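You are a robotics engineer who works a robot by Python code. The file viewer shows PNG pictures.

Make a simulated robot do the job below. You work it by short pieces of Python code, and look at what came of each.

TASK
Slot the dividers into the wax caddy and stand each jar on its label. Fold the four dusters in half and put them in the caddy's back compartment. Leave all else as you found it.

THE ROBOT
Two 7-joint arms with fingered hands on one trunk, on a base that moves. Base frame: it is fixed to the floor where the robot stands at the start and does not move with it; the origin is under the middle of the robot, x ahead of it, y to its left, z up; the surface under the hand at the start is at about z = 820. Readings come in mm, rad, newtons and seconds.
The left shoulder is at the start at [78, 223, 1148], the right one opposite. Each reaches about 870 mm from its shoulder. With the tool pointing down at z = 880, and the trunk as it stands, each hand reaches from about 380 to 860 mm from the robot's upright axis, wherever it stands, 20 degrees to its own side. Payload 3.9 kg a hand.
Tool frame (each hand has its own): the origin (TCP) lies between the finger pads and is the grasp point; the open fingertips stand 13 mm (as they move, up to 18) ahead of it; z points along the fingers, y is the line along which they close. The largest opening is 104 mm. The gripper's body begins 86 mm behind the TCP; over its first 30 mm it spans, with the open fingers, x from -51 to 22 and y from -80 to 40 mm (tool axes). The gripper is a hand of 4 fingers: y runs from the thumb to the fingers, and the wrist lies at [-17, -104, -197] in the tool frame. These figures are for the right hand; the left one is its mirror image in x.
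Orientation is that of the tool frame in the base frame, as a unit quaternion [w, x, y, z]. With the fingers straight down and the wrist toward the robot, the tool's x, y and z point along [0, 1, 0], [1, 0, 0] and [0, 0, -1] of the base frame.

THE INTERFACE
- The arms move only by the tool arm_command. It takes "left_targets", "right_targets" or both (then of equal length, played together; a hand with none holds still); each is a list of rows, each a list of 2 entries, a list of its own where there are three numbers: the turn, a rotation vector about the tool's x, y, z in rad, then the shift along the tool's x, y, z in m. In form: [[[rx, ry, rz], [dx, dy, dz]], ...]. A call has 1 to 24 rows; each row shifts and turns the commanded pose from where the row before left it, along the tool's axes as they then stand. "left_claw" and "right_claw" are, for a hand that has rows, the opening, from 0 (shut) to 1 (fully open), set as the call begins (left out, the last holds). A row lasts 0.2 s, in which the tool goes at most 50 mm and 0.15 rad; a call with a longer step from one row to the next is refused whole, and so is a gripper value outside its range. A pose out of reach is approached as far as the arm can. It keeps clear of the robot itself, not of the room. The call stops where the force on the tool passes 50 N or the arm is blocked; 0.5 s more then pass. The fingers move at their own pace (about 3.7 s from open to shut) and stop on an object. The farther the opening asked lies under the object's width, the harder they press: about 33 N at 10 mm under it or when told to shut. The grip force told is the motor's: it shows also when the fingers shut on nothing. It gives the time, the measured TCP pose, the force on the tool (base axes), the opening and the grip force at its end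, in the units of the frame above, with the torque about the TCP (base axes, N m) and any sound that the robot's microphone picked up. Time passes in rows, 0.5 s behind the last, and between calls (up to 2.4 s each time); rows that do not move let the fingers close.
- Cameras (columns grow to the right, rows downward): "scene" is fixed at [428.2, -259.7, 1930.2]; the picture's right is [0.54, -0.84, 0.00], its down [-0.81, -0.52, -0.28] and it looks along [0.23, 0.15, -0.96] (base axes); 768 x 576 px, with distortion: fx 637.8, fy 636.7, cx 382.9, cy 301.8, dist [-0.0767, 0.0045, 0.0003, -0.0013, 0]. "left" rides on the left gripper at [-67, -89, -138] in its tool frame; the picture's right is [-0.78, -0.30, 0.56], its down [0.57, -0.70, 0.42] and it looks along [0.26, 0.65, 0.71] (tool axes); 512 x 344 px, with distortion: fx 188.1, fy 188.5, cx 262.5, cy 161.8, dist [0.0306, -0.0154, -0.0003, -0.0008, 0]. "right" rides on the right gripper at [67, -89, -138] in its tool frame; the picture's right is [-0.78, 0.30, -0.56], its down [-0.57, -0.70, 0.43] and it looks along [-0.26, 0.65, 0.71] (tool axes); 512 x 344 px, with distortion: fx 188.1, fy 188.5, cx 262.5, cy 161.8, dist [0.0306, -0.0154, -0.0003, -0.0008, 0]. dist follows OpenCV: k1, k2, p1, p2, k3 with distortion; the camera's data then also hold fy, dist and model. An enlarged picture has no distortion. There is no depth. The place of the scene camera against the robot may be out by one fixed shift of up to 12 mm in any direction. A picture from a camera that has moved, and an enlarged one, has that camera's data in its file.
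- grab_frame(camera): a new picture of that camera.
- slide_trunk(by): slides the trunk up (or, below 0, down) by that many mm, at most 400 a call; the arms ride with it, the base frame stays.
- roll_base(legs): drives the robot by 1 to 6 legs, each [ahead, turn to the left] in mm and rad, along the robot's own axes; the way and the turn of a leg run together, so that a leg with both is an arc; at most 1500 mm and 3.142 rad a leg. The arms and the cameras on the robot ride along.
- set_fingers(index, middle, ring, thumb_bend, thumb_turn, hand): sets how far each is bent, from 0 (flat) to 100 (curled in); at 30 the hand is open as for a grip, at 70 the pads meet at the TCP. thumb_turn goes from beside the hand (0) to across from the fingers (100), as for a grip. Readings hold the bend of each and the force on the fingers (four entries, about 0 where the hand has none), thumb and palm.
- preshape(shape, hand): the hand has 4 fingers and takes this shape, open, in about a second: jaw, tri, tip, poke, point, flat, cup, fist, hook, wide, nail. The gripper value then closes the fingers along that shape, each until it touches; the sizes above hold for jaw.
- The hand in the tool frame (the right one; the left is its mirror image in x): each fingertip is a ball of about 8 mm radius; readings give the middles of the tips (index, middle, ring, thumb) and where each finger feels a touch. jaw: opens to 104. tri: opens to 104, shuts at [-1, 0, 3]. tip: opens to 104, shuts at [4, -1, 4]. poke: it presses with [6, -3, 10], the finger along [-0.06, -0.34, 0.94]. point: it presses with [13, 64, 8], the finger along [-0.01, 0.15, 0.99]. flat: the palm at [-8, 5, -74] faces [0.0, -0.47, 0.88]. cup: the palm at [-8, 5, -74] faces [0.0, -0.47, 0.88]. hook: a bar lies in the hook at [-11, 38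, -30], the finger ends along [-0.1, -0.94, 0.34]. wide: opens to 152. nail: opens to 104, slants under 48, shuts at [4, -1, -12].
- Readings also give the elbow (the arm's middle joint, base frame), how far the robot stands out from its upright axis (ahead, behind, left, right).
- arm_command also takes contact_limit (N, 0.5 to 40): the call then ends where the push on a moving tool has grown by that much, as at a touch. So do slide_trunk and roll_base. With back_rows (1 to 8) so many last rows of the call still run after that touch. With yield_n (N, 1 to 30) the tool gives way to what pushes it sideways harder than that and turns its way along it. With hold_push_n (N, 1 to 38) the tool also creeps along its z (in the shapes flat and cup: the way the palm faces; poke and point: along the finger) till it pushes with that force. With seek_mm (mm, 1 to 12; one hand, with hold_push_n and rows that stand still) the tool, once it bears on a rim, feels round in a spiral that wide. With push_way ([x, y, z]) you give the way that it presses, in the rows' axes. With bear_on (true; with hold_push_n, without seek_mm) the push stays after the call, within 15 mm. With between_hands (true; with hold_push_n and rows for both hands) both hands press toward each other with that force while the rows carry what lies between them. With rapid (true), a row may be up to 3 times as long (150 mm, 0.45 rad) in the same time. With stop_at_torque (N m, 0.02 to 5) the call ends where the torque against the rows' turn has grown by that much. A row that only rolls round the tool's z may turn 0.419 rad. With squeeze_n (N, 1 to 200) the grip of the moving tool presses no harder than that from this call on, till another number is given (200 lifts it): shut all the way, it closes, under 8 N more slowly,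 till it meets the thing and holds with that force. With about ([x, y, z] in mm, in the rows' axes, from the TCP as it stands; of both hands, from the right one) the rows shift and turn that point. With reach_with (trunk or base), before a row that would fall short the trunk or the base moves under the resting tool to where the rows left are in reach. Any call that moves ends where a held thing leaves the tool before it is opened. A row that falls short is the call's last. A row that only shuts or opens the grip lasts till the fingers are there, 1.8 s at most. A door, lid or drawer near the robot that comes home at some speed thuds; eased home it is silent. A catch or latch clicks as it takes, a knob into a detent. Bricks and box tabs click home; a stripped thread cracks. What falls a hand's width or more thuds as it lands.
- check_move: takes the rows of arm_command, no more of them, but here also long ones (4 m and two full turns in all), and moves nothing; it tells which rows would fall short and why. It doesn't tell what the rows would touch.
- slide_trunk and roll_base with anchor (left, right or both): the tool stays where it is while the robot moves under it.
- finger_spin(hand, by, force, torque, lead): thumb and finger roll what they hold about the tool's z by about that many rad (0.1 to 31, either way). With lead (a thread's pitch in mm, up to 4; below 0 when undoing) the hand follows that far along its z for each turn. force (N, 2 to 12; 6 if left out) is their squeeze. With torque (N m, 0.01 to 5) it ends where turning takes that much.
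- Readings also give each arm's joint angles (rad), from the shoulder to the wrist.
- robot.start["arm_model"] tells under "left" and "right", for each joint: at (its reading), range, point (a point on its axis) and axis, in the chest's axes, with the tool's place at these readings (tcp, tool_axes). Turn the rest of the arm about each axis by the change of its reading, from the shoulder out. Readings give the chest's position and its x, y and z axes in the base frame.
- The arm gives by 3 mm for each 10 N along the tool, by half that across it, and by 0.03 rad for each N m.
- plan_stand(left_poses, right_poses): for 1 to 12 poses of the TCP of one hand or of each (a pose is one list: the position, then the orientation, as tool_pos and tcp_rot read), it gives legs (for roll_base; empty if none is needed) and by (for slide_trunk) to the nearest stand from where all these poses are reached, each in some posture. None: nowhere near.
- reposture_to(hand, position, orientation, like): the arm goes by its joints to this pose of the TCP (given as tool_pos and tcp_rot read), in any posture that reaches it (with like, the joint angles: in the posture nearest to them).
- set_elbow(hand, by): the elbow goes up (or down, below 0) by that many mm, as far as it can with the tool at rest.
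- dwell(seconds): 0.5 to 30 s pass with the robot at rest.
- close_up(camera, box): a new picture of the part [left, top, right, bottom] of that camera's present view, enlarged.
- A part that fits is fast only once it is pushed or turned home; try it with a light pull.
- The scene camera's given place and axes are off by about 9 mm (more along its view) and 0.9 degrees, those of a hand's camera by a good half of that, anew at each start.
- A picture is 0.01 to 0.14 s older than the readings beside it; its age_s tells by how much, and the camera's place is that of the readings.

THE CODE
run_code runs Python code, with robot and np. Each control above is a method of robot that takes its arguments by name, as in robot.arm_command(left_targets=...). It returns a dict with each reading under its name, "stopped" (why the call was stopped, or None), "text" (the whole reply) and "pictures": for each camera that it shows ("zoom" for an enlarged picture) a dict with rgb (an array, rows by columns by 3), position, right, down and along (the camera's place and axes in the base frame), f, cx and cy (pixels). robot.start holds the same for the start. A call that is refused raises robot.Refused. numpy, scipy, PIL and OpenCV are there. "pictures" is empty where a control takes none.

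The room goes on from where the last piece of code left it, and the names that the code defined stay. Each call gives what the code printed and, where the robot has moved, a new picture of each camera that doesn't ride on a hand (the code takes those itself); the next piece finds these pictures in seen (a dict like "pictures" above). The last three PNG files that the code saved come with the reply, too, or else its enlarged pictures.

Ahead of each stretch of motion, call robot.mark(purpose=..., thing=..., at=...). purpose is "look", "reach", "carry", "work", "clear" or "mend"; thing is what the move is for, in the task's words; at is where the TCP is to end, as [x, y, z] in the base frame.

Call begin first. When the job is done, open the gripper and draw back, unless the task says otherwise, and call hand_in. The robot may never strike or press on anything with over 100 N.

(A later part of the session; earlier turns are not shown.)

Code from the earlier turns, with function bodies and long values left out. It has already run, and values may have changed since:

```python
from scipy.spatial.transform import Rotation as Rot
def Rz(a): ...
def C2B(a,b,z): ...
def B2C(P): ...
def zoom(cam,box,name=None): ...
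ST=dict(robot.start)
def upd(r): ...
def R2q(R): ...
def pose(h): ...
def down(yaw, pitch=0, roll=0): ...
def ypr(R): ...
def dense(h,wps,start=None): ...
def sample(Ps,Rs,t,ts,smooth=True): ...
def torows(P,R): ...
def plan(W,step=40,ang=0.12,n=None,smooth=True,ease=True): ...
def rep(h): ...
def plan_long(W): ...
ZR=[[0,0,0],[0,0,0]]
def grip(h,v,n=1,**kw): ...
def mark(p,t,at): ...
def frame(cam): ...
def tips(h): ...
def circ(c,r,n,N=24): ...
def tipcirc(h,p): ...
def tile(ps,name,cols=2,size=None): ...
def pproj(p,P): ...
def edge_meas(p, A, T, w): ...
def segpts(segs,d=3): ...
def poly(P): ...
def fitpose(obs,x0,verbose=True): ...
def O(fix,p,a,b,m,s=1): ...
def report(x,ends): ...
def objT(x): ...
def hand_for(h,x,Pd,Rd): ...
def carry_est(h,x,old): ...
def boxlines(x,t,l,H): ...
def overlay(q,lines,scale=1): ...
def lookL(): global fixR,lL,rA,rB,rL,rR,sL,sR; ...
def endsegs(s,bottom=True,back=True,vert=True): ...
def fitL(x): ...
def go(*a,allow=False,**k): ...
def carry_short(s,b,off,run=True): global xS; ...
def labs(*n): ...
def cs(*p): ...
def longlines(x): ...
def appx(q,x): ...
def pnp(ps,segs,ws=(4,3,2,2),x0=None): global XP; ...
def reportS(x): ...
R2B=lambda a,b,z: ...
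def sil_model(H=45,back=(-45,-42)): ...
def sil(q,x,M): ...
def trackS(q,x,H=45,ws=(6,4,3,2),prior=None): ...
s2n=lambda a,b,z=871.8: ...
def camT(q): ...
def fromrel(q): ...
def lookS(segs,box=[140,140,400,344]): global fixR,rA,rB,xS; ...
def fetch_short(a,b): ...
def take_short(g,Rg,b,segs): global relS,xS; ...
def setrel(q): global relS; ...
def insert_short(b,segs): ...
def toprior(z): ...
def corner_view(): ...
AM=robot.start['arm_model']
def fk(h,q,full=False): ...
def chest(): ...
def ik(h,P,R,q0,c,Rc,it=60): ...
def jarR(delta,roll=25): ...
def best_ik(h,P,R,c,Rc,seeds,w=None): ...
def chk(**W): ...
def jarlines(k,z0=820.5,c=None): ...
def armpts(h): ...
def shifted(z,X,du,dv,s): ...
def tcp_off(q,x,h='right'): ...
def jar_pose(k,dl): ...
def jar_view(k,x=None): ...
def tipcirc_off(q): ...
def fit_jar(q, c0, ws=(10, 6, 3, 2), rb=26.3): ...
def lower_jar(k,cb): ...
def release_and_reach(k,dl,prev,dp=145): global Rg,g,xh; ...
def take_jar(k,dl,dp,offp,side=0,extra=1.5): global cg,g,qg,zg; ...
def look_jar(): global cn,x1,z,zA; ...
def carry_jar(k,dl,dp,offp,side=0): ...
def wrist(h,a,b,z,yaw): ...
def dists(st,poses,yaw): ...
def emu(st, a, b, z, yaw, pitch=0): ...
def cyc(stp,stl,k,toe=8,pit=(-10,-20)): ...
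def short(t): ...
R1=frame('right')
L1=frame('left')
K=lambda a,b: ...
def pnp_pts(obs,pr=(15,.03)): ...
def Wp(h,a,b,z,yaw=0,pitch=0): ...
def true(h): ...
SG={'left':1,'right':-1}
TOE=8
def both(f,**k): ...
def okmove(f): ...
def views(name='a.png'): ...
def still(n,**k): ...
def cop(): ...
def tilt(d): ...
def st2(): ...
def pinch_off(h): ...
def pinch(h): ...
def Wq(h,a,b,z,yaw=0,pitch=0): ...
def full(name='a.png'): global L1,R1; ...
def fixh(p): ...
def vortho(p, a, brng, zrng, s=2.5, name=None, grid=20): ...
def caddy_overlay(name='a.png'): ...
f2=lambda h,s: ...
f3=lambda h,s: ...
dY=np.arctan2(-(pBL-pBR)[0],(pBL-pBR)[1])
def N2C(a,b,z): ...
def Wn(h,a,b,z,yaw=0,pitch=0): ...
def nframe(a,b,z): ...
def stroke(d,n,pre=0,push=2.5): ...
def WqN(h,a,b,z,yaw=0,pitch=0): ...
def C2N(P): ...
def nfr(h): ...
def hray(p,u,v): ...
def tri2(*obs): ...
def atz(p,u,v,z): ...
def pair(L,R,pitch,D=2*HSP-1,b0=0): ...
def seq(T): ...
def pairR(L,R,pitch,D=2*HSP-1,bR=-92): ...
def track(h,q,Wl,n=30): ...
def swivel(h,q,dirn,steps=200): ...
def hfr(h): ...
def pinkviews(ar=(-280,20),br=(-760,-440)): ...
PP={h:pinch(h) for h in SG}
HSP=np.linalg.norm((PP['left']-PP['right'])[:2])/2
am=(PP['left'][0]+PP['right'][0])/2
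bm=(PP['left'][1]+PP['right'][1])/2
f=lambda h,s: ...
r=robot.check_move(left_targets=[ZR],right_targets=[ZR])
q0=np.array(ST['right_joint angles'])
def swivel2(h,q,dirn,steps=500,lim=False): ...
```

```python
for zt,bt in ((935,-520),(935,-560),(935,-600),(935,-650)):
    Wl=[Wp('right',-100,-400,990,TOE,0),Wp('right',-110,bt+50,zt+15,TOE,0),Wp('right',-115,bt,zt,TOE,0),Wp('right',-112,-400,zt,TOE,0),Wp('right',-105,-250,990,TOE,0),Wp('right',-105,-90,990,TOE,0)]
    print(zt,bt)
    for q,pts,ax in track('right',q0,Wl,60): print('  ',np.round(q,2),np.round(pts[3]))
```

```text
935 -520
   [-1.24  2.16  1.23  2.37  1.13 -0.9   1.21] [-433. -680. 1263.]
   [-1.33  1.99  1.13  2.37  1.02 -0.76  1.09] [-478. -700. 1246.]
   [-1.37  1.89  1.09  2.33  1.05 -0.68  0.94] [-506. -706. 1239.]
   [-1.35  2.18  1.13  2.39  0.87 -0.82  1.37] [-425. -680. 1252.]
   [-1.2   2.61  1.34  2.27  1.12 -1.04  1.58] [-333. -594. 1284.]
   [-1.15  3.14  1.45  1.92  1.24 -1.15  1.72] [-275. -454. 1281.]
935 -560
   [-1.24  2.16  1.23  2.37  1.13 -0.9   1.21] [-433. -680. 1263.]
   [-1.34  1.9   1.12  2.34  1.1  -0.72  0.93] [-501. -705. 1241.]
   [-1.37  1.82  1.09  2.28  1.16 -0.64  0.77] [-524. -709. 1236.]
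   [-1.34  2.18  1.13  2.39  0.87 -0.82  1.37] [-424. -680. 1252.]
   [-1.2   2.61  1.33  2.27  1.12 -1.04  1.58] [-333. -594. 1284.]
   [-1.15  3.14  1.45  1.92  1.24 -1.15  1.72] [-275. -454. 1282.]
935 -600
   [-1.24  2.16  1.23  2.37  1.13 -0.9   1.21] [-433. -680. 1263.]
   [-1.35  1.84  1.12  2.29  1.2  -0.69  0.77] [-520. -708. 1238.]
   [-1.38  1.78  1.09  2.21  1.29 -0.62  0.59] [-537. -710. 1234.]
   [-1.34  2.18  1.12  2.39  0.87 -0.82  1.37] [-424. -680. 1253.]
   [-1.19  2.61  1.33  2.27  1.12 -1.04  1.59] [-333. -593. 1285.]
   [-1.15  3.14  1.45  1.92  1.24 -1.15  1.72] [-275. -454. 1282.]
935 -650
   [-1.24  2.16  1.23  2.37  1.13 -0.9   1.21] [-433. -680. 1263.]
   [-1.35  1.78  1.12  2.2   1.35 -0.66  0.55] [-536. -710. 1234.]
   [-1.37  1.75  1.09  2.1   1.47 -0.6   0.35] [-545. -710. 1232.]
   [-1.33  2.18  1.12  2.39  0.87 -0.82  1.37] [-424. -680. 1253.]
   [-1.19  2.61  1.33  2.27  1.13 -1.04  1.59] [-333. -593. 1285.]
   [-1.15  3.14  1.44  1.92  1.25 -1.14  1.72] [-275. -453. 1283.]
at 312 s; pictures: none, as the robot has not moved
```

```python
c,Rc=chest()
def loop(h,q,n=700):
    out=[]
    for q_,e,bad in swivel2(h,q,-1,n): out.append((q_,e,bad))
    return out
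for (a_,b_,z_) in ((-115,-520,935),(-115,-600,935),(-97,-689,837),(-97,-689,950),(-160,-520,935)):
    q=track('right',q0,[Wp('right',a_,b_,z_,TOE,0)],80)[0][0]
    L=swivel2('right',q,-1,330)[::-1]+swivel2('right',q,1,330)
    print((a_,b_,z_),'min q2',min(x[0][1] for x in L).round(2))
    for q_,e,bad in L[::30]: print('   ',np.round(q_,2),np.round(e),bad)
```

```text
.06  3.1 ] [-436. -622. 1380.] True
    [-3.47  1.3   2.83  2.16 -0.46 -0.02  2.68] [-437. -620. 1383.] True
    [-3.45  1.32  2.8   2.24 -0.06 -0.09  2.25] [-442. -625. 1379.] True
    [-3.42  1.39  2.8   2.31  0.34 -0.18  1.82] [-452. -638. 1368.] True
    [-3.35  1.54  2.82  2.36  0.69 -0.33  1.39] [-470. -663. 1339.] True
    [-3.11  1.78  2.69  2.37  0.9  -0.54  1.07] [-494. -694. 1281.] True
    [-2.68  1.87  2.31  2.34  0.94 -0.62  0.98] [-501. -701. 1258.] True
    [-2.24  1.89  1.9   2.33  0.98 -0.65  0.96] [-504. -703. 1250.] True
    [-1.8   1.89  1.5   2.32  1.02 -0.66  0.95] [-505. -705. 1245.] True
    [-1.35  1.89  1.07  2.33  1.05 -0.68  0.94] [-506. -706. 1239.] True
    [-0.92  1.87  0.66  2.35  1.07 -0.7   0.92] [-507. -710. 1231.] False
    [-0.48  1.79  0.27  2.38  1.08 -0.78  0.88] [-510. -716. 1208.] False
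    [-0.19  1.46  0.08  2.4   1.02 -1.05  0.72] [-515. -722. 1118.] False
    [-0.07  1.05  0.08  2.39  0.87 -1.38  0.52] [-506. -687. 1005.] False
    [ 0.04  0.64  0.11  2.37  0.66 -1.66  0.28] [-478. -611.  919.] False
    [ 0.16  0.26  0.18  2.34  0.39 -1.86 -0.  ] [-441. -514.  876.] False
    [ 0.32 -0.07  0.31  2.29  0.08 -1.96 -0.32] [-401. -418.  878.] False
    [ 0.53 -0.35  0.52  2.25 -0.22 -1.95 -0.63] [-365. -337.  913.] False
    [ 0.82 -0.55  0.83  2.22 -0.47 -1.88 -0.9 ] [-336. -279.  968.] True
    [ 1.17 -0.64  1.21  2.2  -0.64 -1.77 -1.1 ] [-316. -244. 1028.] True
(-115, -600, 935) min q2 -0.36
    [-2.37  1.82  1.99  1.84 -1.28  0.5   3.09] [-516. -700. 1265.] True
    [-2.81  1.76  2.37  1.87 -1.2   0.43  3.04] [-508. -693. 1286.] True
    [-3.16  1.63  2.59  1.92 -0.92  0.28  2.84] [-491. -676. 1322.] True
    [-3.28  1.51  2.6   1.99 -0.49  0.15  2.48] [-478. -660. 1345.] True
    [-3.31  1.46  2.59  2.07 -0.07  0.07  2.08] [-473. -652. 1356.] True
    [-3.31  1.44  2.59  2.15  0.36  0.    1.67] [-472. -648. 1361.] True
    [-3.27  1.46  2.61  2.22  0.78 -0.08  1.26] [-477. -651. 1358.] True
    [-3.12  1.58  2.57  2.24  1.12 -0.25  0.87] [-497. -672. 1330.] True
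    [-2.71  1.73  2.27  2.22  1.22 -0.42  0.7 ] [-518. -692. 1290.] True
    [-2.26  1.78  1.89  2.21  1.25 -0.5   0.64] [-527. -699. 1268.] True
    [-1.82  1.8   1.49  2.2   1.27 -0.56  0.61] [-532. -705. 1251.] True
    [-1.36  1.78  1.08  2.21  1.29 -0.62  0.59] [-537. -710. 1234.] True
    [-0.92  1.71  0.69  2.23  1.28 -0.71  0.55] [-542. -716. 1207.] False
    [-0.51  1.52  0.39  2.25  1.22 -0.91  0.48] [-548. -722. 1145.] False
    [-0.24  1.16  0.29  2.26  1.08 -1.23  0.34] [-540. -704. 1041.] False
    [-0.05  0.78  0.3   2.25  0.88 -1.55  0.15] [-505. -645.  947.] False
    [ 0.13  0.42  0.38  2.23  0.62 -1.8  -0.08] [-452. -562.  892.] False
    [ 0.34  0.11  0.51  2.19  0.31 -1.96 -0.37] [-393. -475.  884.] False
    [ 0.58 -0.13  0.71  2.15 -0.01 -2.01 -0.68] [-341. -401.  911.] True
    [ 0.86 -0.29  0.98  2.1  -0.31 -1.97 -0.97] [-298. -346.  963.] False
    [ 1.19 -0.36  1.32  2.06 -0.56 -1.86 -1.22] [-267. -310. 1028.] False
    [ 1.53 -0.33  1.67  2.03 -0.78 -1.71 -1.43] [-246. -292. 1105.] False
(-97, -689, 837) min q2 1.98
    [-2.25  3.81  4.44  1.61 -0.2  -1.63 -1.16] [-312. -401.  990.] True
    [-2.56  3.74  4.11  1.67  0.09 -1.64 -0.92] [-361. -433.  944.] True
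    [-2.85  3.57  3.82  1.74  0.39 -1.58 -0.66] [-420. -486.  920.] True
    [-3.09  3.31  3.59  1.81  0.68 -1.42 -0.41] [-480. -557.  930.] True
    [-3.29  2.97  3.4   1.85  0.92 -1.18 -0.18] [-525. -631.  983.] True
    [-3.43  2.6   3.24  1.88  1.12 -0.87  0.02] [-538. -687. 1069.] True
    [-3.48  2.22  3.04  1.9   1.27 -0.54  0.19] [-517. -712. 1166.] True
    [-3.2   2.02  2.63  1.88  1.34 -0.36  0.29] [-495. -710. 1212.] True
    [-2.79  1.99  2.2   1.86  1.38 -0.32  0.31] [-489. -707. 1221.] True
    [-2.37  1.98  1.78  1.84  1.41 -0.3   0.31] [-486. -706. 1226.] True
    [-1.94  1.98  1.35  1.84  1.45 -0.28  0.32] [-484. -705. 1229.] True
    [-1.51  1.99  0.91  1.86  1.48 -0.26  0.34] [-481. -704. 1233.] True
    [-1.1   2.02  0.48  1.88  1.51 -0.22  0.35] [-475. -701. 1242.] False
    [-0.8   2.19  0.08  1.9   1.65 -0.06  0.36] [-447. -681. 1273.] False
    [-0.79  2.27  0.09  1.88  2.1  -0.06 -0.01] [-430. -667. 1287.] False
    [-0.81  2.32  0.13  1.82  2.54 -0.09 -0.41] [-420. -659. 1292.] False
    [-0.83  2.38  0.14  1.74  2.98 -0.14 -0.8 ] [-408. -650. 1297.] True
    [-0.86  2.46  0.1   1.65  3.42 -0.22 -1.18] [-392. -636. 1303.] True
    [-0.89  2.58 -0.    1.57  3.87 -0.33 -1.52] [-369. -614. 1308.] True
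    [-0.96  2.78 -0.17  1.52  4.3  -0.51 -1.76] [-335. -574. 1309.] True
    [-1.07  3.06 -0.4   1.49  4.68 -0.77 -1.84] [-292. -517. 1289.] True
    [-1.24  3.34 -0.66  1.49  5.01 -1.04 -1.8 ] [-259. -457. 1241.] True
(-97, -689, 950) min q2 -0.04
    [-4.12  0.42  2.38  1.66  4.8  -1.1  -1.76] [-254. -438. 1329.] True
    [-3.92  0.69  2.6   1.65  4.48 -0.81 -1.74] [-304. -495. 1378.] True
    [-3.76  0.94  2.77  1.67  4.08 -0.56 -1.57] [-355. -549. 1395.] True
    [-3.64  1.13  2.87  1.73  3.65 -0.4  -1.29] [-393. -587. 1392.] True
    [-3.55  1.26  2.91  1.81  3.21 -0.31 -0.94] [-421. -613. 1383.] True
    [-3.46  1.37  2.9   1.89  2.76 -0.26 -0.58] [-444. -633. 1371.] True
    [-3.34  1.49  2.83  1.95  2.32 -0.27 -0.22] [-468. -655. 1351.] True
    [-3.09  1.65  2.65  1.97  1.93 -0.37  0.03] [-497. -680. 1315.] True
    [-2.67  1.77  2.31  1.95  1.77 -0.48  0.11] [-514. -694. 1283.] True
    [-2.22  1.81  1.91  1.94  1.72 -0.55  0.13] [-522. -700. 1264.] True
    [-1.78  1.81  1.51  1.93  1.7  -0.59  0.14] [-527. -705. 1250.] True
    [-1.33  1.79  1.1   1.94  1.67 -0.64  0.15] [-531. -709. 1235.] True
    [-0.88  1.73  0.71  1.96  1.62 -0.72  0.16] [-537. -716. 1209.] False
    [-0.47  1.53  0.43  1.99  1.47 -0.92  0.16] [-542. -723. 1149.] False
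    [-0.18  1.19  0.38  2.    1.25 -1.24  0.09] [-528. -708. 1051.] False
    [ 0.04  0.84  0.43  2.    1.   -1.56 -0.05] [-483. -659.  965.] False
    [ 0.26  0.52  0.55  1.97  0.71 -1.81 -0.26] [-419. -589.  919.] False
    [ 0.49  0.27  0.71  1.93  0.37 -1.97 -0.53] [-353. -517.  917.] False
    [ 0.75  0.09  0.92  1.88  0.02 -2.01 -0.82] [-296. -458.  949.] True
    [ 1.03 -0.01  1.19  1.82 -0.32 -1.96 -1.11] [-252. -414. 1004.] False
    [ 1.33 -0.03  1.49  1.77 -0.63 -1.83 -1.35] [-222. -387. 1076.] False
    [ 1.64  0.04  1.81  1.72 -0.92 -1.64 -1.55] [-210. -379. 1160.] False
(-160, -520, 935) min q2 -0.7
    [-2.41  1.75  2.12  2.14 -1.64  0.54  3.58] [-526. -695. 1282.] True
    [-2.85  1.66  2.5   2.16 -1.6   0.43  3.6 ] [-513. -681. 1314.] True
    [-3.2   1.43  2.71  2.18 -1.4   0.19  3.55] [-482. -641. 1371.] True
    [-3.28  1.31  2.67  2.22 -1.    0.03  3.18] [-469. -621. 1390.] True
    [-3.27  1.3   2.61  2.27 -0.6  -0.04  2.74] [-472. -622. 1390.] True
    [-3.24  1.33  2.55  2.34 -0.21 -0.11  2.31] [-479. -628. 1385.] True
    [-3.18  1.4   2.51  2.41  0.18 -0.19  1.88] [-490. -641. 1373.] True
    [-3.03  1.51  2.44  2.47  0.55 -0.31  1.47] [-508. -662. 1347.] True
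    [-2.7   1.66  2.21  2.48  0.78 -0.46  1.17] [-528. -685. 1306.] True
    [-2.27  1.73  1.85  2.47  0.88 -0.57  1.05] [-540. -696. 1276.] True
    [-1.83  1.74  1.46  2.47  0.94 -0.64  0.98] [-547. -704. 1254.] True
    [-1.37  1.73  1.06  2.48  0.99 -0.71  0.92] [-552. -710. 1231.] True
    [-0.93  1.65  0.68  2.5   1.02 -0.82  0.85] [-557. -717. 1196.] False
    [-0.54  1.44  0.37  2.52  1.   -1.03  0.72] [-562. -720. 1127.] True
    [-0.29  1.08  0.22  2.53  0.9  -1.34  0.54] [-554. -693. 1020.] True
    [-0.13  0.69  0.18  2.52  0.72 -1.64  0.32] [-526. -624.  926.] True
    [ 0.02  0.3   0.2   2.5   0.47 -1.87  0.05] [-484. -529.  872.] False
    [ 0.18 -0.04  0.28  2.45  0.16 -2.   -0.27] [-438. -431.  865.] False
    [ 0.38 -0.33  0.44  2.41 -0.15 -2.03 -0.6 ] [-395. -347.  894.] True
    [ 0.66 -0.55  0.71  2.37 -0.41 -1.97 -0.89] [-360. -284.  945.] True
    [ 1.01 -0.67  1.07  2.35 -0.6  -1.88 -1.11] [-335. -245. 1003.] True
    [ 1.38 -0.7   1.46  2.33 -0.73 -1.77 -1.29] [-317. -222. 1063.] True
at 312 s; pictures: none, as the robot has not moved
```

```python
for z_ in (935,980):
  for a_ in (-100,-130):
    for b_ in (-400,-440,-470,-500,-530,-560):
        q=track('right',q0,[Wp('right',a_,b_,z_,TOE,0)],60)[0][0]
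        L=swivel2('right',q,1,150)
        ok=[x for x in L if not x[2]]
        print((a_,b_,z_),'start',np.round(q,2)[:4],'elbow z',[int(x[1][2]) for x in L[::18]],'q2',[round(x[0][1],2) for x in L[::18]],'q4max',round(max(x[0][3] for x in L),2))
```

```text
(-100, -400, 935) start [-1.34  2.21  1.13  2.35] elbow z [1252, 1272, 1296, 1326, 1356, 1376, 1387, 1392, 1395] q2 [np.float64(2.21), np.float64(2.25), np.float64(2.31), np.float64(2.43), np.float64(2.57), np.float64(2.69), np.float64(2.78), np.float64(2.83), np.float64(2.87)] q4max 2.38
(-100, -440, 935) start [-1.35  2.11  1.11  2.34] elbow z [1249, 1261, 1279, 1303, 1335, 1361, 1375, 1382, 1385] q2 [np.float64(2.11), np.float64(2.13), np.float64(2.18), np.float64(2.27), np.float64(2.41), np.float64(2.55), np.float64(2.65), np.float64(2.7), np.float64(2.74)] q4max 2.38
(-100, -470, 935) start [-1.36  2.04  1.1   2.32] elbow z [1246, 1253, 1264, 1282, 1314, 1346, 1364, 1373, 1377] q2 [np.float64(2.04), np.float64(2.05), np.float64(2.08), np.float64(2.15), np.float64(2.28), np.float64(2.44), np.float64(2.55), np.float64(2.61), np.float64(2.65)] q4max 2.37
(-100, -500, 935) start [-1.36  1.97  1.09  2.3 ] elbow z [1243, 1246, 1250, 1258, 1280, 1321, 1349, 1362, 1368] q2 [np.float64(1.97), np.float64(1.98), np.float64(1.99), np.float64(2.02), np.float64(2.11), np.float64(2.3), np.float64(2.44), np.float64(2.52), np.float64(2.56)] q4max 2.36
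(-100, -530, 935) start [-1.37  1.92  1.09  2.27] elbow z [1240, 1239, 1237, 1232, 1217, 1159, 1088, 1020, 962] q2 [np.float64(1.92), np.float64(1.92), np.float64(1.91), np.float64(1.89), np.float64(1.83), np.float64(1.61), np.float64(1.36), np.float64(1.11), np.float64(0.86)] q4max 2.34
(-100, -560, 935) start [-1.37  1.88  1.09  2.23] elbow z [1238, 1233, 1225, 1209, 1170, 1104, 1037, 977, 929] q2 [np.float64(1.88), np.float64(1.87), np.float64(1.84), np.float64(1.79), np.float64(1.64), np.float64(1.41), np.float64(1.17), np.float64(0.92), np.float64(0.69)] q4max 2.29
(-130, -400, 935) start [-1.34  2.14  1.11  2.45] elbow z [1250, 1265, 1285, 1312, 1345, 1372, 1388, 1397, 1402] q2 [np.float64(2.14), np.float64(2.16), np.float64(2.22), np.float64(2.31), np.float64(2.46), np.float64(2.61), np.float64(2.72), np.float64(2.79), np.float64(2.85)] q4max 2.49
(-130, -440, 935) start [-1.35  2.02  1.09  2.45] elbow z [1245, 1252, 1261, 1277, 1307, 1344, 1368, 1381, 1389] q2 [np.float64(2.02), np.float64(2.03), np.float64(2.06), np.float64(2.11), np.float64(2.23), np.float64(2.41), np.float64(2.55), np.float64(2.64), np.float64(2.69)] q4max 2.49
(-130, -470, 935) start [-1.36  1.94  1.09  2.43] elbow z [1241, 1242, 1243, 1244, 1247, 1282, 1328, 1357, 1372] q2 [np.float64(1.94), np.float64(1.94), np.float64(1.94), np.float64(1.95), np.float64(1.96), np.float64(2.11), np.float64(2.31), np.float64(2.46), np.float64(2.55)] q4max 2.5
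(-130, -500, 935) start [-1.37  1.87  1.08  2.4 ] elbow z [1238, 1233, 1225, 1210, 1173, 1108, 1038, 975, 924] q2 [np.float64(1.87), np.float64(1.86), np.float64(1.84), np.float64(1.79), np.float64(1.66), np.float64(1.43), np.float64(1.18), np.float64(0.93), np.float64(0.68)] q4max 2.47
(-130, -530, 935) start [-1.37  1.82  1.08  2.37] elbow z [1235, 1225, 1209, 1181, 1130, 1063, 998, 942, 901] q2 [np.float64(1.82), np.float64(1.79), np.float64(1.75), np.float64(1.66), np.float64(1.49), np.float64(1.26), np.float64(1.02), np.float64(0.77), np.float64(0.54)] q4max 2.43
(-130, -560, 935) start [-1.38  1.77  1.09  2.33] elbow z [1233, 1218, 1196, 1159, 1102, 1037, 976, 926, 892] q2 [np.float64(1.77), np.float64(1.74), np.float64(1.68), np.float64(1.57), np.float64(1.38), np.float64(1.15), np.float64(0.92), np.float64(0.68), np.float64(0.45)] q4max 2.38
(-100, -400, 980) start [-1.26  2.16  1.21  2.37] elbow z [1261, 1277, 1297, 1325, 1360, 1391, 1406, 1412, 1413] q2 [np.float64(2.16), np.float64(2.19), np.float64(2.24), np.float64(2.34), np.float64(2.5), np.float64(2.68), np.float64(2.81), np.float64(2.87), np.float64(2.89)] q4max 2.42
(-100, -440, 980) start [-1.27  2.06  1.2   2.36] elbow z [1254, 1263, 1276, 1295, 1327, 1368, 1394, 1404, 1407] q2 [np.float64(2.06), np.float64(2.07), np.float64(2.1), np.float64(2.17), np.float64(2.3), np.float64(2.51), np.float64(2.68), np.float64(2.76), np.float64(2.8)] q4max 2.42
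(-100, -470, 980) start [-1.28  1.99  1.19  2.34] elbow z [1249, 1253, 1259, 1268, 1290, 1335, 1377, 1396, 1402] q2 [np.float64(1.99), np.float64(1.99), np.float64(2.01), np.float64(2.04), np.float64(2.12), np.float64(2.33), np.float64(2.55), np.float64(2.69), np.float64(2.74)] q4max 2.41
(-100, -500, 980) start [-1.29  1.93  1.18  2.32] elbow z [1245, 1244, 1243, 1241, 1234, 1193, 1122, 1053, 992] q2 [np.float64(1.93), np.float64(1.92), np.float64(1.92), np.float64(1.91), np.float64(1.89), np.float64(1.73), np.float64(1.47), np.float64(1.22), np.float64(0.97)] q4max 2.39
(-100, -530, 980) start [-1.29  1.87  1.18  2.29] elbow z [1241, 1236, 1229, 1215, 1183, 1122, 1055, 994, 946] q2 [np.float64(1.87), np.float64(1.86), np.float64(1.84), np.float64(1.8), np.float64(1.69), np.float64(1.47), np.float64(1.23), np.float64(0.98), np.float64(0.75)] q4max 2.35
(-100, -560, 980) start [-1.3   1.83  1.18  2.24] elbow z [1238, 1229, 1216, 1194, 1150, 1087, 1024, 969, 929] q2 [np.float64(1.83), np.float64(1.81), np.float64(1.78), np.float64(1.71), np.float64(1.56), np.float64(1.34), np.float64(1.1), np.float64(0.87), np.float64(0.64)] q4max 2.3
(-130, -400, 980) start [-1.25  2.08  1.2   2.48] elbow z [1257, 1268, 1282, 1304, 1337, 1376, 1402, 1413, 1417] q2 [np.float64(2.08), np.float64(2.1), np.float64(2.14), np.float64(2.2), np.float64(2.34), np.float64(2.54), np.float64(2.71), np.float64(2.81), np.float64(2.86)] q4max 2.53
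(-130, -440, 980) start [-1.27  1.97  1.19  2.47] elbow z [1248, 1251, 1254, 1260, 1273, 1315, 1364, 1394, 1406] q2 [np.float64(1.97), np.float64(1.97), np.float64(1.98), np.float64(2.0), np.float64(2.05), np.float64(2.22), np.float64(2.46), np.float64(2.64), np.float64(2.73)] q4max 2.54
(-130, -470, 980) start [-1.28  1.89  1.18  2.45] elbow z [1243, 1239, 1234, 1225, 1203, 1147, 1077, 1011, 956] q2 [np.float64(1.89), np.float64(1.88), np.float64(1.87), np.float64(1.84), np.float64(1.76), np.float64(1.56), np.float64(1.32), np.float64(1.06), np.float64(0.82)] q4max 2.51
(-130, -500, 980) start [-1.29  1.82  1.18  2.43] elbow z [1238, 1228, 1215, 1193, 1150, 1087, 1022, 965, 921] q2 [np.float64(1.82), np.float64(1.81), np.float64(1.77), np.float64(1.71), np.float64(1.57), np.float64(1.35), np.float64(1.11), np.float64(0.86), np.float64(0.63)] q4max 2.48
(-130, -530, 980) start [-1.29  1.77  1.18  2.39] elbow z [1234, 1219, 1199, 1167, 1116, 1052, 991, 941, 906] q2 [np.float64(1.77), np.float64(1.74), np.float64(1.69), np.float64(1.6), np.float64(1.43), np.float64(1.21), np.float64(0.98), np.float64(0.74), np.float64(0.52)] q4max 2.44
(-130, -560, 980) start [-1.3   1.72  1.18  2.34] elbow z [1230, 1212, 1186, 1147, 1092, 1030, 973, 929, 900] q2 [np.float64(1.72), np.float64(1.69), np.float64(1.63), np.float64(1.52), np.float64(1.34), np.float64(1.12), np.float64(0.9), np.float64(0.67), np.float64(0.46)] q4max 2.39
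at 312 s; pictures: none, as the robot has not moved
```

```python
mark('mend','pink duster',C2B(-128,-425,982))
hs=HSP-3.3
f=lambda h,s:[Wq(h,-100,-175+s*hs,1008,-s*TOE,0),Wq(h,-108,-310+s*hs,992,-s*TOE,0),Wq(h,-130,-425+s*hs,982,-s*TOE,0)]
okmove(f)
r=both(f,step=34)
st2(); print(ST['right_joint angles'],ST['left_joint angles'])
for h in SG: print(h,pinch(h))
L=swivel2('right',ST['right_joint angles'],1,150)
for q_,e,bad in L[::15]: print(np.round(q_,2),np.round(e),bad)
full('a.png')
```

```text
9 rows: every row is in reach
left fingertips at the last pose, as now bent (base frame): [[580.0, -398.0, 977.0], [578.0, -380.0, 978.0], [576.0, -362.0, 1045.0], [567.0, -392.0, 978.0]]
right fingertips at the last pose, as now bent (base frame): [[611.0, -562.0, 979.0], [616.0, -580.0, 982.0], [613.0, -600.0, 1049.0], [598.0, -573.0, 982.0]]
left [ 580.6 -391.   979.9] [2.43, 0.08, 0.24] F [0.4, -0.1, -0.2] M [0.0, 0.05, 0.0] gap 0.0 grip 24.9 elb [417.2, -36.9, 1228.9]
right [ 607.5 -570.8  984.1] [18.23, 0.24, -0.45] F [-0.3, -0.2, -0.6] M [0.06, -0.08, 0.01] gap 0.0 grip 24.9 elb [238.0, -835.0, 1214.0]
["left joints allow a turn about the tool's z of: [3.665, -1.222]", "right joints allow a turn about the tool's z of: [0.873, -2.618]"]
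left [-120.81 -337.78  980.2 ] F [0.4, -0.1, -0.2] gap 0.0 grip 24.9 [0.0, 0.0, 0.0, 0.0, 0.0, 0.2] [[-6.8, -0.4, 3.1], [11.8, -2.9, 1.8], [31.1, -4.2, -65.0], [0.5, -13.0, 2.2]] elb [-211.84   39.2  1228.9 ]
right [-126.97 -518.11  982.1 ] F [-0.3, -0.2, -0.6] gap 0.0 grip 24.9 [0.0, 0.0, 0.0, 0.0, 0.1, 0.0] [[7.1, 5.4, 5.3], [-10.8, 4.7, 1.6], [-29.5, -3.6, -65.5], [0.2, -10.1, 2.4]] elb [-528.3  -715.08 1214.  ]
None 315.6
[-0.84, 1.756, 0.787, 2.416, 1.243, -0.888, 0.792] [1.737, 0.585, -1.506, 2.068, 1.047, -1.417, 1.812]
left [-128.07 -336.8   980.21]
right [-129.47 -518.47  982.11]
[-0.83  1.75  0.77  2.42  1.24 -0.89  0.79] [-529. -715. 1214.] False
[-0.61  1.7   0.58  2.43  1.23 -0.95  0.77] [-528. -719. 1196.] False
[-0.4   1.61  0.41  2.44  1.21 -1.04  0.74] [-526. -723. 1167.] False
[-0.23  1.47  0.29  2.45  1.16 -1.17  0.69] [-520. -723. 1124.] False
[-0.11  1.28  0.22  2.45  1.09 -1.34  0.62] [-510. -715. 1070.] False
[-0.02  1.09  0.19  2.45  1.   -1.5   0.54] [-495. -694. 1017.] False
[ 0.05  0.89  0.18  2.44  0.89 -1.66  0.45] [-477. -663.  970.] False
[ 0.12  0.69  0.18  2.43  0.77 -1.8   0.34] [-456. -624.  932.] False
[ 0.19  0.5   0.19  2.42  0.63 -1.92  0.22] [-434. -578.  905.] False
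[ 0.25  0.33  0.21  2.4   0.47 -2.01  0.08] [-412. -531.  890.] True
at 316 s; pictures: scene, a.png
```

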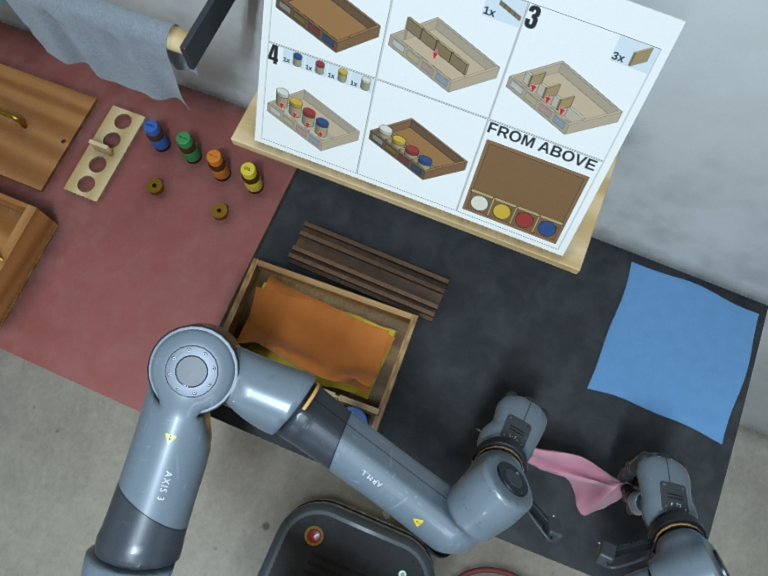

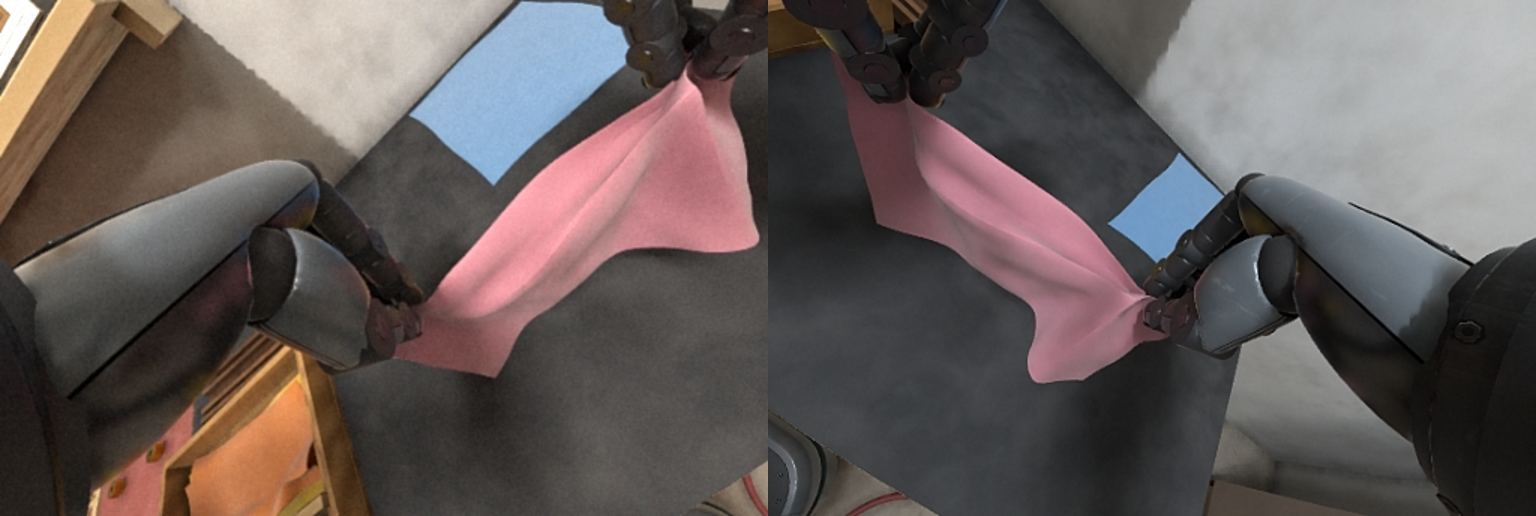

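```python
r=upd(robot.set_elbow(hand='right',by=-170)); st2(); print(ST['right_joint angles']); print([l for l in r['text'].split('\n') if 'elbow' in l or 'stopp' in l])
Wl=[Wp('right',-105,-420,985,TOE,0),Wp('right',-100,-300,990,TOE,0),Wp('right',-100,-200,995,TOE,0),Wp('right',-100,-90,990,TOE,0)]
for q,pts,ax in track('right',ST['right_joint angles'],Wl,60): print('  ',np.round(q,2),np.round(pts[3]))
r=robot.check_move(left_targets=[ZR],right_targets=[ZR]); print(r['text'])
for h in SG:
    P,R=pose(h); print(h,np.round(P+np.array(ST[h+'_fingertips'])@R.T),pinch(h))
```

```text
left [-120.25 -338.08  980.2 ] F [0.3, -0.3, -0.1] gap 0.0 grip 24.6 [0.0, 0.0, 0.0, 0.0, 0.1, 0.1] [[-6.8, -0.4, 3.1], [11.8, -2.9, 1.8], [31.1, -4.2, -65.0], [0.5, -13.0, 2.2]] elb [-211.81   39.9  1227.9 ]
right [-126.12 -518.47  981.5 ] F [-0.4, -0.1, -0.3] gap 0.0 grip 25.0 [0.1, 0.0, 0.1, 0.1, 0.0, 0.1] [[7.1, 5.4, 5.3], [-10.8, 4.7, 1.6], [-29.5, -3.6, -65.5], [0.2, -10.1, 2.4]] elb [-503.77 -707.36 1048.  ]
None 317.9
[-0.079, 1.218, 0.202, 2.449, 1.054, -1.391, 0.604]
['left_elbow: [417.1, -36.2, 1227.9]', 'right_elbow: [260.8, -823.1, 1048.0]']
   [ 0.36  1.22 -0.28  2.47  0.93 -1.46  0.9 ] [-419. -696. 1060.]
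   [ 0.78  0.93 -0.7   2.4   0.75 -1.68  1.14] [-316. -628. 1044.]
   [ 1.    0.65 -0.91  2.24  0.68 -1.8   1.29] [-254. -546. 1047.]
   [ 1.19  0.35 -1.05  1.96  0.64 -1.8   1.4 ] [-223. -449. 1062.]
every row is in reach
left fingertips at the last pose, as now bent (base frame): [[580.0, -398.0, 977.0], [578.0, -380.0, 978.0], [576.0, -361.0, 1045.0], [567.0, -390.0, 978.0]]
right fingertips at the last pose, as now bent (base frame): [[611.0, -562.0, 979.0], [616.0, -580.0, 982.0], [613.0, -600.0, 1049.0], [598.0, -573.0, 982.0]]
left [[ 581. -398.  977.]
 [ 578. -380.  978.]
 [ 576. -361. 1045.]
 [ 568. -391.  978.]] [-127.51 -337.1   980.22]
right [[ 611. -563.  978.]
 [ 616. -580.  982.]
 [ 614. -600. 1049.]
 [ 599. -574.  981.]] [-128.62 -518.81  981.51]
at 318 s; pictures: scene
```

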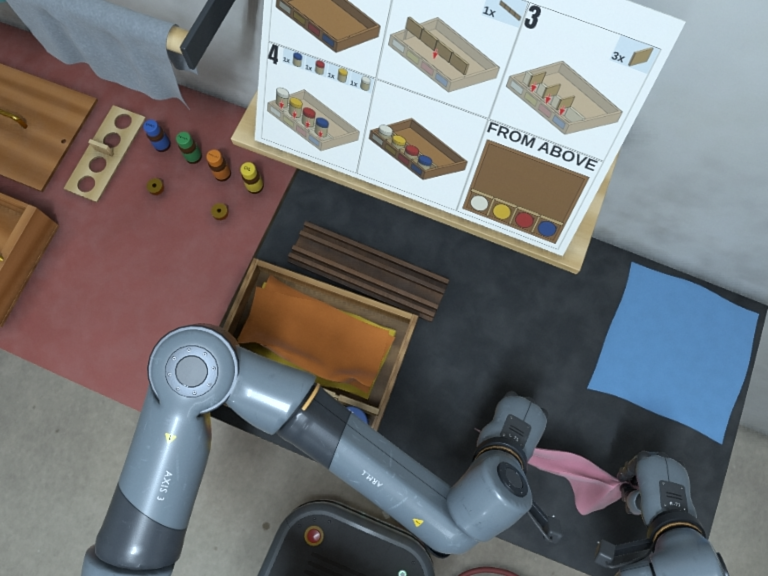

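```python
full('a.png')
pl,pr=C2N(pinch('left')),C2N(pinch('right'))
def rel(P,p0): return np.round(Rz(dY)@(P-p0)),round(float(np.linalg.norm(P-p0)))
for nm,l,r_,p0 in (('near-left corner',(494,378),(877,222),pl),('flare tip',(757,243),(1033,379),pr)):
    P,e=tri2((L1,l[0]/1.5,l[1]/1.5),(R1,(r_[0]-768)/1.5,r_[1]/1.5));print(nm,rel(P,p0),e)
f=lambda h,s:[Wq(h,-105,-335+s*HSP,988,-s*TOE,0),Wq(h,-98,-200+s*HSP,995,-s*TOE+1,0),WqN(h,-105,s*HSP,992,-s*TOE,0)]
okmove(f)
mark('carry','pink duster',C2B(*N2C(-105,0,992)))
r=both(f,step=30)
full('a.png'); st2(); print(ST['right_joint angles'],ST['left_joint angles'])
z=zoom('scene',[170,230,470,480],'z1.png')
```

```text
near-left corner (array([ -26.,    4., -137.]), 139) [0.2, 0.2]
flare tip (array([-61.,  24., -62.]), 91) [1.3, 1.3]
13 rows: every row is in reach
left fingertips at the last pose, as now bent (base frame): [[536.0, 28.0, 989.0], [532.0, 46.0, 990.0], [530.0, 65.0, 1057.0], [522.0, 35.0, 990.0]]
right fingertips at the last pose, as now bent (base frame): [[573.0, -134.0, 990.0], [578.0, -152.0, 993.0], [577.0, -173.0, 1060.0], [560.0, -146.0, 993.0]]
left [535.   36.6 992.2] [4.21, 0.08, 0.08] F [0.4, -0.3, -0.4] M [0.03, 0.03, 0.02] gap 0.0 grip 25.6 elb [100.9, 155.8, 1247.9]
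right [ 570.4 -142.6  995.6] [20.36, -0.13, -0.19] F [-0.2, -0.3, 0.1] M [0.06, -0.02, 0.02] gap 0.0 grip 24.9 elb [493.1, -522.0, 1066.0]
["left joints allow a turn about the tool's z of: [3.665, -0.873]", "right joints allow a turn about the tool's z of: [1.047, -3.142]"]
left [-90.67  91.19 992.5 ] F [0.4, -0.3, -0.4] gap 0.0 grip 25.6 [0.0, 0.0, 0.0, 0.0, 0.0, 0.1] [[-6.8, -0.4, 3.1], [11.8, -2.9, 1.8], [31.1, -4.2, -65.0], [0.5, -13.0, 2.2]] elb [-489.42  284.41 1247.9 ]
right [-88.36 -90.04 993.6 ] F [-0.2, -0.3, 0.1] gap 0.0 grip 24.9 [0.0, 0.0, 0.0, 0.0, 0.0, 0.0] [[7.1, 5.4, 5.3], [-10.8, 4.7, 1.6], [-29.5, -3.6, -65.5], [0.2, -10.1, 2.4]] elb [-222.24 -451.69 1066.  ]
None 322.1
[1.196, 0.365, -1.038, 1.937, 0.653, -1.759, 1.337] [1.405, 1.965, -1.494, 2.438, 1.22, -0.822, 0.902]
at 323 s; pictures: scene, a.png, z1.png
```

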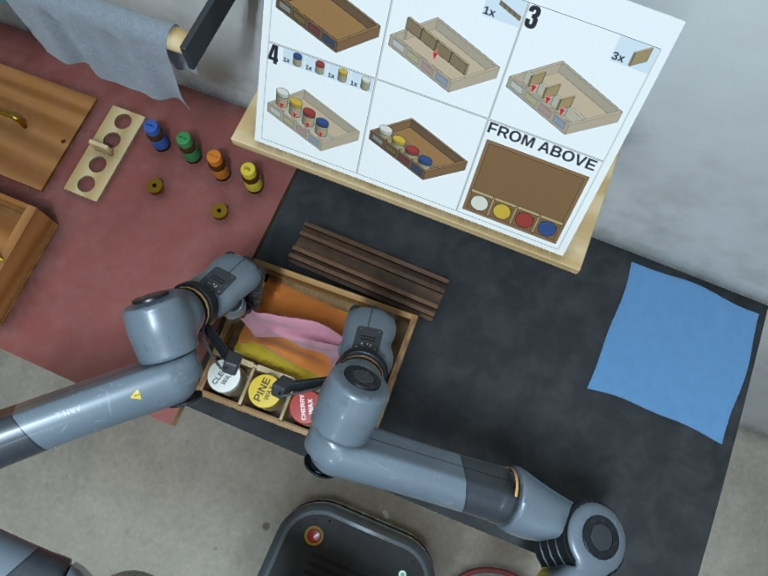

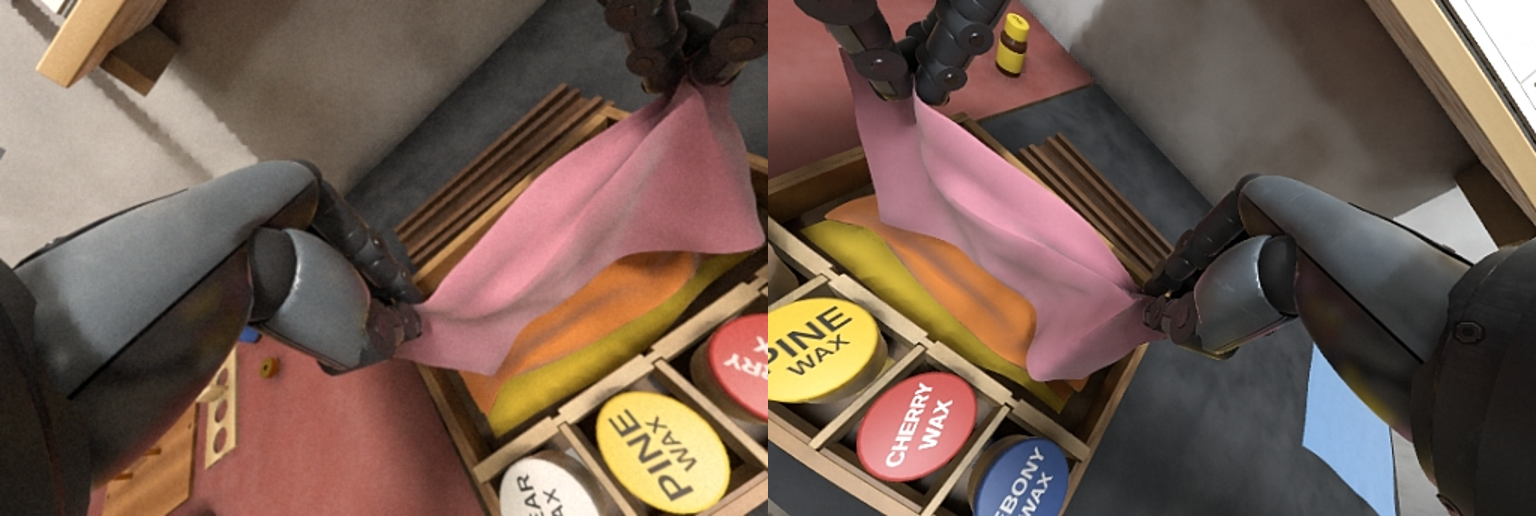

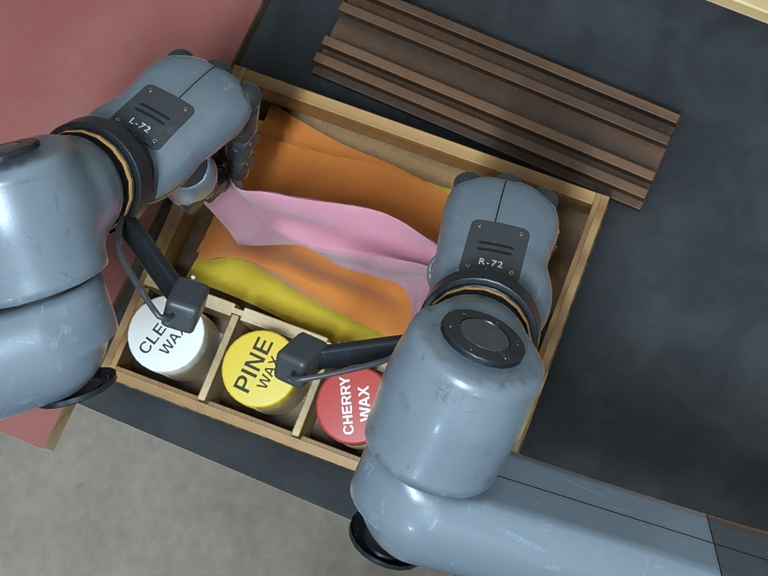

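```python
D=187
T=[pair((-145,990),(-145,985),-3,D),pair((-167,965),(-165,955),-6,D),pair((-166,936),(-162,926),-6,D)]
T2=[pair((-130,920),(-130,912),-6,D),pair((-90,898),(-100,893),-5,D),pair((-66,876),(-80,874),-3,D)]
okmove(seq(T+T2))
r=both(seq(T),step=13)
full('a.png'); st2(); print(ST['right_joint angles'],ST['left_joint angles'])
z=zoom('scene',[170,230,470,480],'z1.png')
```

```text
7 rows: left hand would fall short: row 3 (row 3: joint 2, 4 at its end (1 is at the shoulder); short by 25.0 mm and 0.017 rad; another posture of the arm reaches the last pose; with reach_with the robot looks for a place from which the rows are in reach)
left fingertips at the last pose, as now bent (base frame): [[573.0, 38.0, 872.0], [570.0, 56.0, 873.0], [572.0, 75.0, 940.0], [560.0, 45.0, 874.0]]
right fingertips at the last pose, as now bent (base frame): [[599.0, -132.0, 870.0], [604.0, -149.0, 873.0], [605.0, -169.0, 940.0], [586.0, -142.0, 874.0]]
Traceback (most recent call last):
  File "code143", line 4, in <module>
    okmove(seq(T+T2))
    ~~~~~~^^^^^^^^^^^
  File "code84", line 9, in okmove
    r=both(f,check=True);assert 'every row is in reach' in r['text']
                                ^^^^^^^^^^^^^^^^^^^^^^^^^^^^^^^^^^^^
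AssertionError
at 323 s; pictures: scene
```

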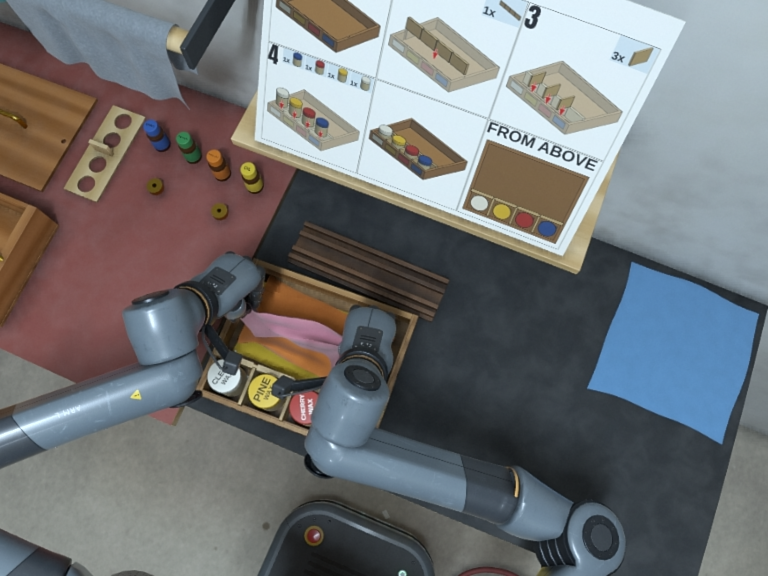

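```python
ql=np.array(ST['left_joint angles'])
for d in (1,-1):
    print(d)
    for q_,e,bad in swivel2('left',ql,d,220)[::18]: print(np.round(q_,2),np.round(e),bad)
```

```text
1
[ 1.42  1.96 -1.51  2.44  1.22 -0.82  0.9 ] [-490.  285. 1248.] False
[ 1.67  1.96 -1.77  2.44  1.2  -0.83  0.9 ] [-490.  285. 1246.] False
[ 1.91  1.97 -2.03  2.43  1.17 -0.84  0.89] [-490.  286. 1244.] False
[ 2.16  1.97 -2.29  2.42  1.16 -0.85  0.89] [-490.  286. 1241.] False
[ 2.41  1.98 -2.54  2.41  1.14 -0.86  0.88] [-491.  287. 1238.] False
[ 2.67  2.   -2.8   2.39  1.13 -0.88  0.87] [-491.  287. 1231.] True
[ 2.92  2.08 -3.02  2.37  1.1  -0.95  0.83] [-492.  290. 1210.] True
[ 3.07  2.3  -3.11  2.35  1.04 -1.13  0.74] [-491.  289. 1150.] True
[ 3.15  2.55 -3.11  2.34  0.95 -1.33  0.62] [-483.  271. 1082.] True
[ 3.21  2.79 -3.08  2.32  0.83 -1.51  0.49] [-470.  238. 1021.] True
[ 3.28  3.04 -3.05  2.3   0.69 -1.67  0.35] [-452.  191.  973.] True
[ 3.35  3.27 -3.01  2.27  0.53 -1.8   0.19] [-432.  136.  941.] True
[ 3.43  3.48 -2.95  2.23  0.34 -1.89  0.02] [-410.   78.  925.] True
-1
[ 1.39  1.97 -1.48  2.44  1.22 -0.82  0.9 ] [-490.  285. 1248.] False
[ 1.14  1.97 -1.22  2.43  1.24 -0.81  0.91] [-490.  284. 1250.] False
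[ 0.9   1.97 -0.96  2.43  1.27 -0.8   0.91] [-490.  283. 1253.] False
[ 0.64  1.98 -0.7   2.41  1.29 -0.79  0.91] [-491.  281. 1256.] False
[ 0.39  2.01 -0.45  2.4   1.31 -0.76  0.92] [-491.  278. 1263.] False
[ 0.15  2.1  -0.23  2.38  1.35 -0.67  0.94] [-490.  266. 1286.] False
[ 0.01  2.33 -0.16  2.38  1.41 -0.47  1.  ] [-486.  228. 1337.] False
[-0.06  2.58 -0.17  2.37  1.47 -0.24  1.07] [-475.  175. 1382.] True
[-0.12  2.79 -0.21  2.37  1.43 -0.03  1.21] [-462.  121. 1408.] True
[-0.12  2.8  -0.26  2.35  1.16  0.02  1.45] [-460.  118. 1409.] True
[-0.12  2.79 -0.3   2.33  0.9   0.04  1.68] [-461.  122. 1408.] True
[-0.12  2.77 -0.32  2.3   0.63  0.07  1.92] [-461.  128. 1405.] True
[-0.12  2.74 -0.34  2.25  0.36  0.1   2.16] [-462.  135. 1402.] True
at 323 s; pictures: none, as the robot has not moved
```

```python
for pit,aa in ((-6,-166),(-14,-166),(-18,-166),(-14,-158),(-20,-162)):
    T=[pair((-140,990),(-140,985),pit*0.6,D),pair((aa,965),(aa,955),pit,D),pair((aa,936),(aa+3,926),pit,D)]
    T2=[pair((-130,920),(-130,912),pit*.8,D),pair((-90,898),(-100,893),-6,D),pair((-66,876),(-80,874),-3,D)]
    print(pit,aa)
    for q,pts,ax in track('left',ql,[t['left'] for t in T+T2],30): print('  ',np.round(q,2),np.round(pts[3]))
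    r=both(seq(T+T2),check=True,step=13)
```

```text
-6 -166
   [ 1.42  2.04 -1.49  2.52  1.3  -0.87  0.87] [-513.  283. 1251.]
   [ 1.37  2.09 -1.53  2.58  1.24 -0.85  0.89] [-524.  282. 1252.]
   [ 1.31  2.05 -1.58  2.57  1.09 -0.8   0.97] [-515.  284. 1249.]
   [ 1.28  1.92 -1.6   2.45  1.03 -0.76  1.01] [-479.  287. 1239.]
   [ 1.28  1.76 -1.61  2.28  1.06 -0.74  0.95] [-435.  285. 1224.]
   [ 1.23  1.69 -1.63  2.2   0.93 -0.66  1.02] [-417.  284. 1212.]
20 rows: left hand would fall short: row 6, 7 (row 6: joint 3, 4 at its end (1 is at the shoulder); short by 7.0 mm and 0.0 rad; another posture of the arm reaches the last pose; with reach_with the robot looks for a place from which the rows are in reach)
left fingertips at the last pose, as now bent (base frame): [[573.0, 38.0, 872.0], [570.0, 56.0, 873.0], [572.0, 75.0, 940.0], [560.0, 45.0, 874.0]]
right fingertips at the last pose, as now bent (base frame): [[599.0, -132.0, 870.0], [603.0, -149.0, 873.0], [604.0, -169.0, 940.0], [585.0, -142.0, 874.0]]
-14 -166
   [ 1.44  1.98 -1.47  2.47  1.41 -0.96  0.82] [-496.  284. 1250.]
   [ 1.42  1.98 -1.49  2.49  1.43 -1.    0.81] [-495.  285. 1249.]
   [ 1.36  1.95 -1.54  2.49  1.32 -0.94  0.87] [-487.  286. 1245.]
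   [ 1.32  1.85 -1.56  2.39  1.23 -0.87  0.9 ] [-460.  286. 1236.]
   [ 1.27  1.76 -1.59  2.28  1.06 -0.75  0.95] [-435.  285. 1223.]
   [ 1.22  1.69 -1.61  2.2   0.93 -0.66  1.02] [-418.  284. 1211.]
20 rows: every row is in reach
left fingertips at the last pose, as now bent (base frame): [[573.0, 38.0, 872.0], [570.0, 56.0, 873.0], [572.0, 75.0, 940.0], [560.0, 45.0, 874.0]]
right fingertips at the last pose, as now bent (base frame): [[599.0, -132.0, 870.0], [603.0, -149.0, 873.0], [604.0, -169.0, 940.0], [585.0, -142.0, 874.0]]
-18 -166
   [ 1.46  1.95 -1.46  2.44  1.46 -1.01  0.79] [-487.  284. 1250.]
   [ 1.44  1.93 -1.48  2.45  1.51 -1.07  0.78] [-480.  285. 1248.]
   [ 1.38  1.91 -1.53  2.45  1.41 -1.01  0.83] [-473.  286. 1243.]
   [ 1.34  1.82 -1.55  2.36  1.31 -0.93  0.86] [-449.  285. 1235.]
   [ 1.26  1.76 -1.59  2.28  1.06 -0.75  0.95] [-435.  285. 1223.]
   [ 1.21  1.69 -1.61  2.2   0.93 -0.66  1.02] [-418.  284. 1211.]
20 rows: every row is in reach
left fingertips at the last pose, as now bent (base frame): [[573.0, 38.0, 872.0], [570.0, 56.0, 873.0], [572.0, 75.0, 940.0], [560.0, 45.0, 874.0]]
right fingertips at the last pose, as now bent (base frame): [[599.0, -132.0, 870.0], [604.0, -149.0, 873.0], [605.0, -169.0, 940.0], [586.0, -142.0, 874.0]]
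-14 -158
   [ 1.44  1.98 -1.47  2.47  1.41 -0.96  0.82] [-496.  284. 1250.]
   [ 1.42  1.96 -1.49  2.47  1.44 -1.    0.81] [-488.  285. 1248.]
   [ 1.36  1.93 -1.54  2.47  1.33 -0.94  0.86] [-480.  286. 1243.]
   [ 1.32  1.85 -1.56  2.39  1.23 -0.87  0.9 ] [-460.  286. 1236.]
   [ 1.27  1.76 -1.59  2.28  1.06 -0.75  0.95] [-435.  285. 1223.]
   [ 1.22  1.69 -1.61  2.2   0.93 -0.66  1.02] [-418.  284. 1211.]
19 rows: every row is in reach
left fingertips at the last pose, as now bent (base frame): [[573.0, 38.0, 872.0], [570.0, 56.0, 873.0], [572.0, 75.0, 940.0], [560.0, 45.0, 874.0]]
right fingertips at the last pose, as now bent (base frame): [[599.0, -132.0, 870.0], [604.0, -149.0, 873.0], [605.0, -169.0, 940.0], [586.0, -143.0, 874.0]]
-20 -162
   [ 1.46  1.94 -1.46  2.42  1.48 -1.03  0.78] [-483.  284. 1249.]
   [ 1.44  1.89 -1.48  2.41  1.55 -1.11  0.77] [-469.  284. 1246.]
   [ 1.39  1.87 -1.52  2.41  1.45 -1.05  0.81] [-463.  285. 1241.]
   [ 1.35  1.8  -1.55  2.34  1.35 -0.96  0.84] [-444.  284. 1234.]
   [ 1.26  1.76 -1.59  2.28  1.06 -0.75  0.95] [-435.  285. 1223.]
   [ 1.21  1.69 -1.61  2.2   0.93 -0.66  1.02] [-418.  284. 1211.]
20 rows: every row is in reach
left fingertips at the last pose, as now bent (base frame): [[573.0, 37.0, 872.0], [570.0, 55.0, 873.0], [572.0, 75.0, 940.0], [560.0, 45.0, 874.0]]
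right fingertips at the last pose, as now bent (base frame): [[599.0, -132.0, 870.0], [604.0, -149.0, 873.0], [605.0, -169.0, 940.0], [586.0, -143.0, 874.0]]
at 323 s; pictures: scene
```

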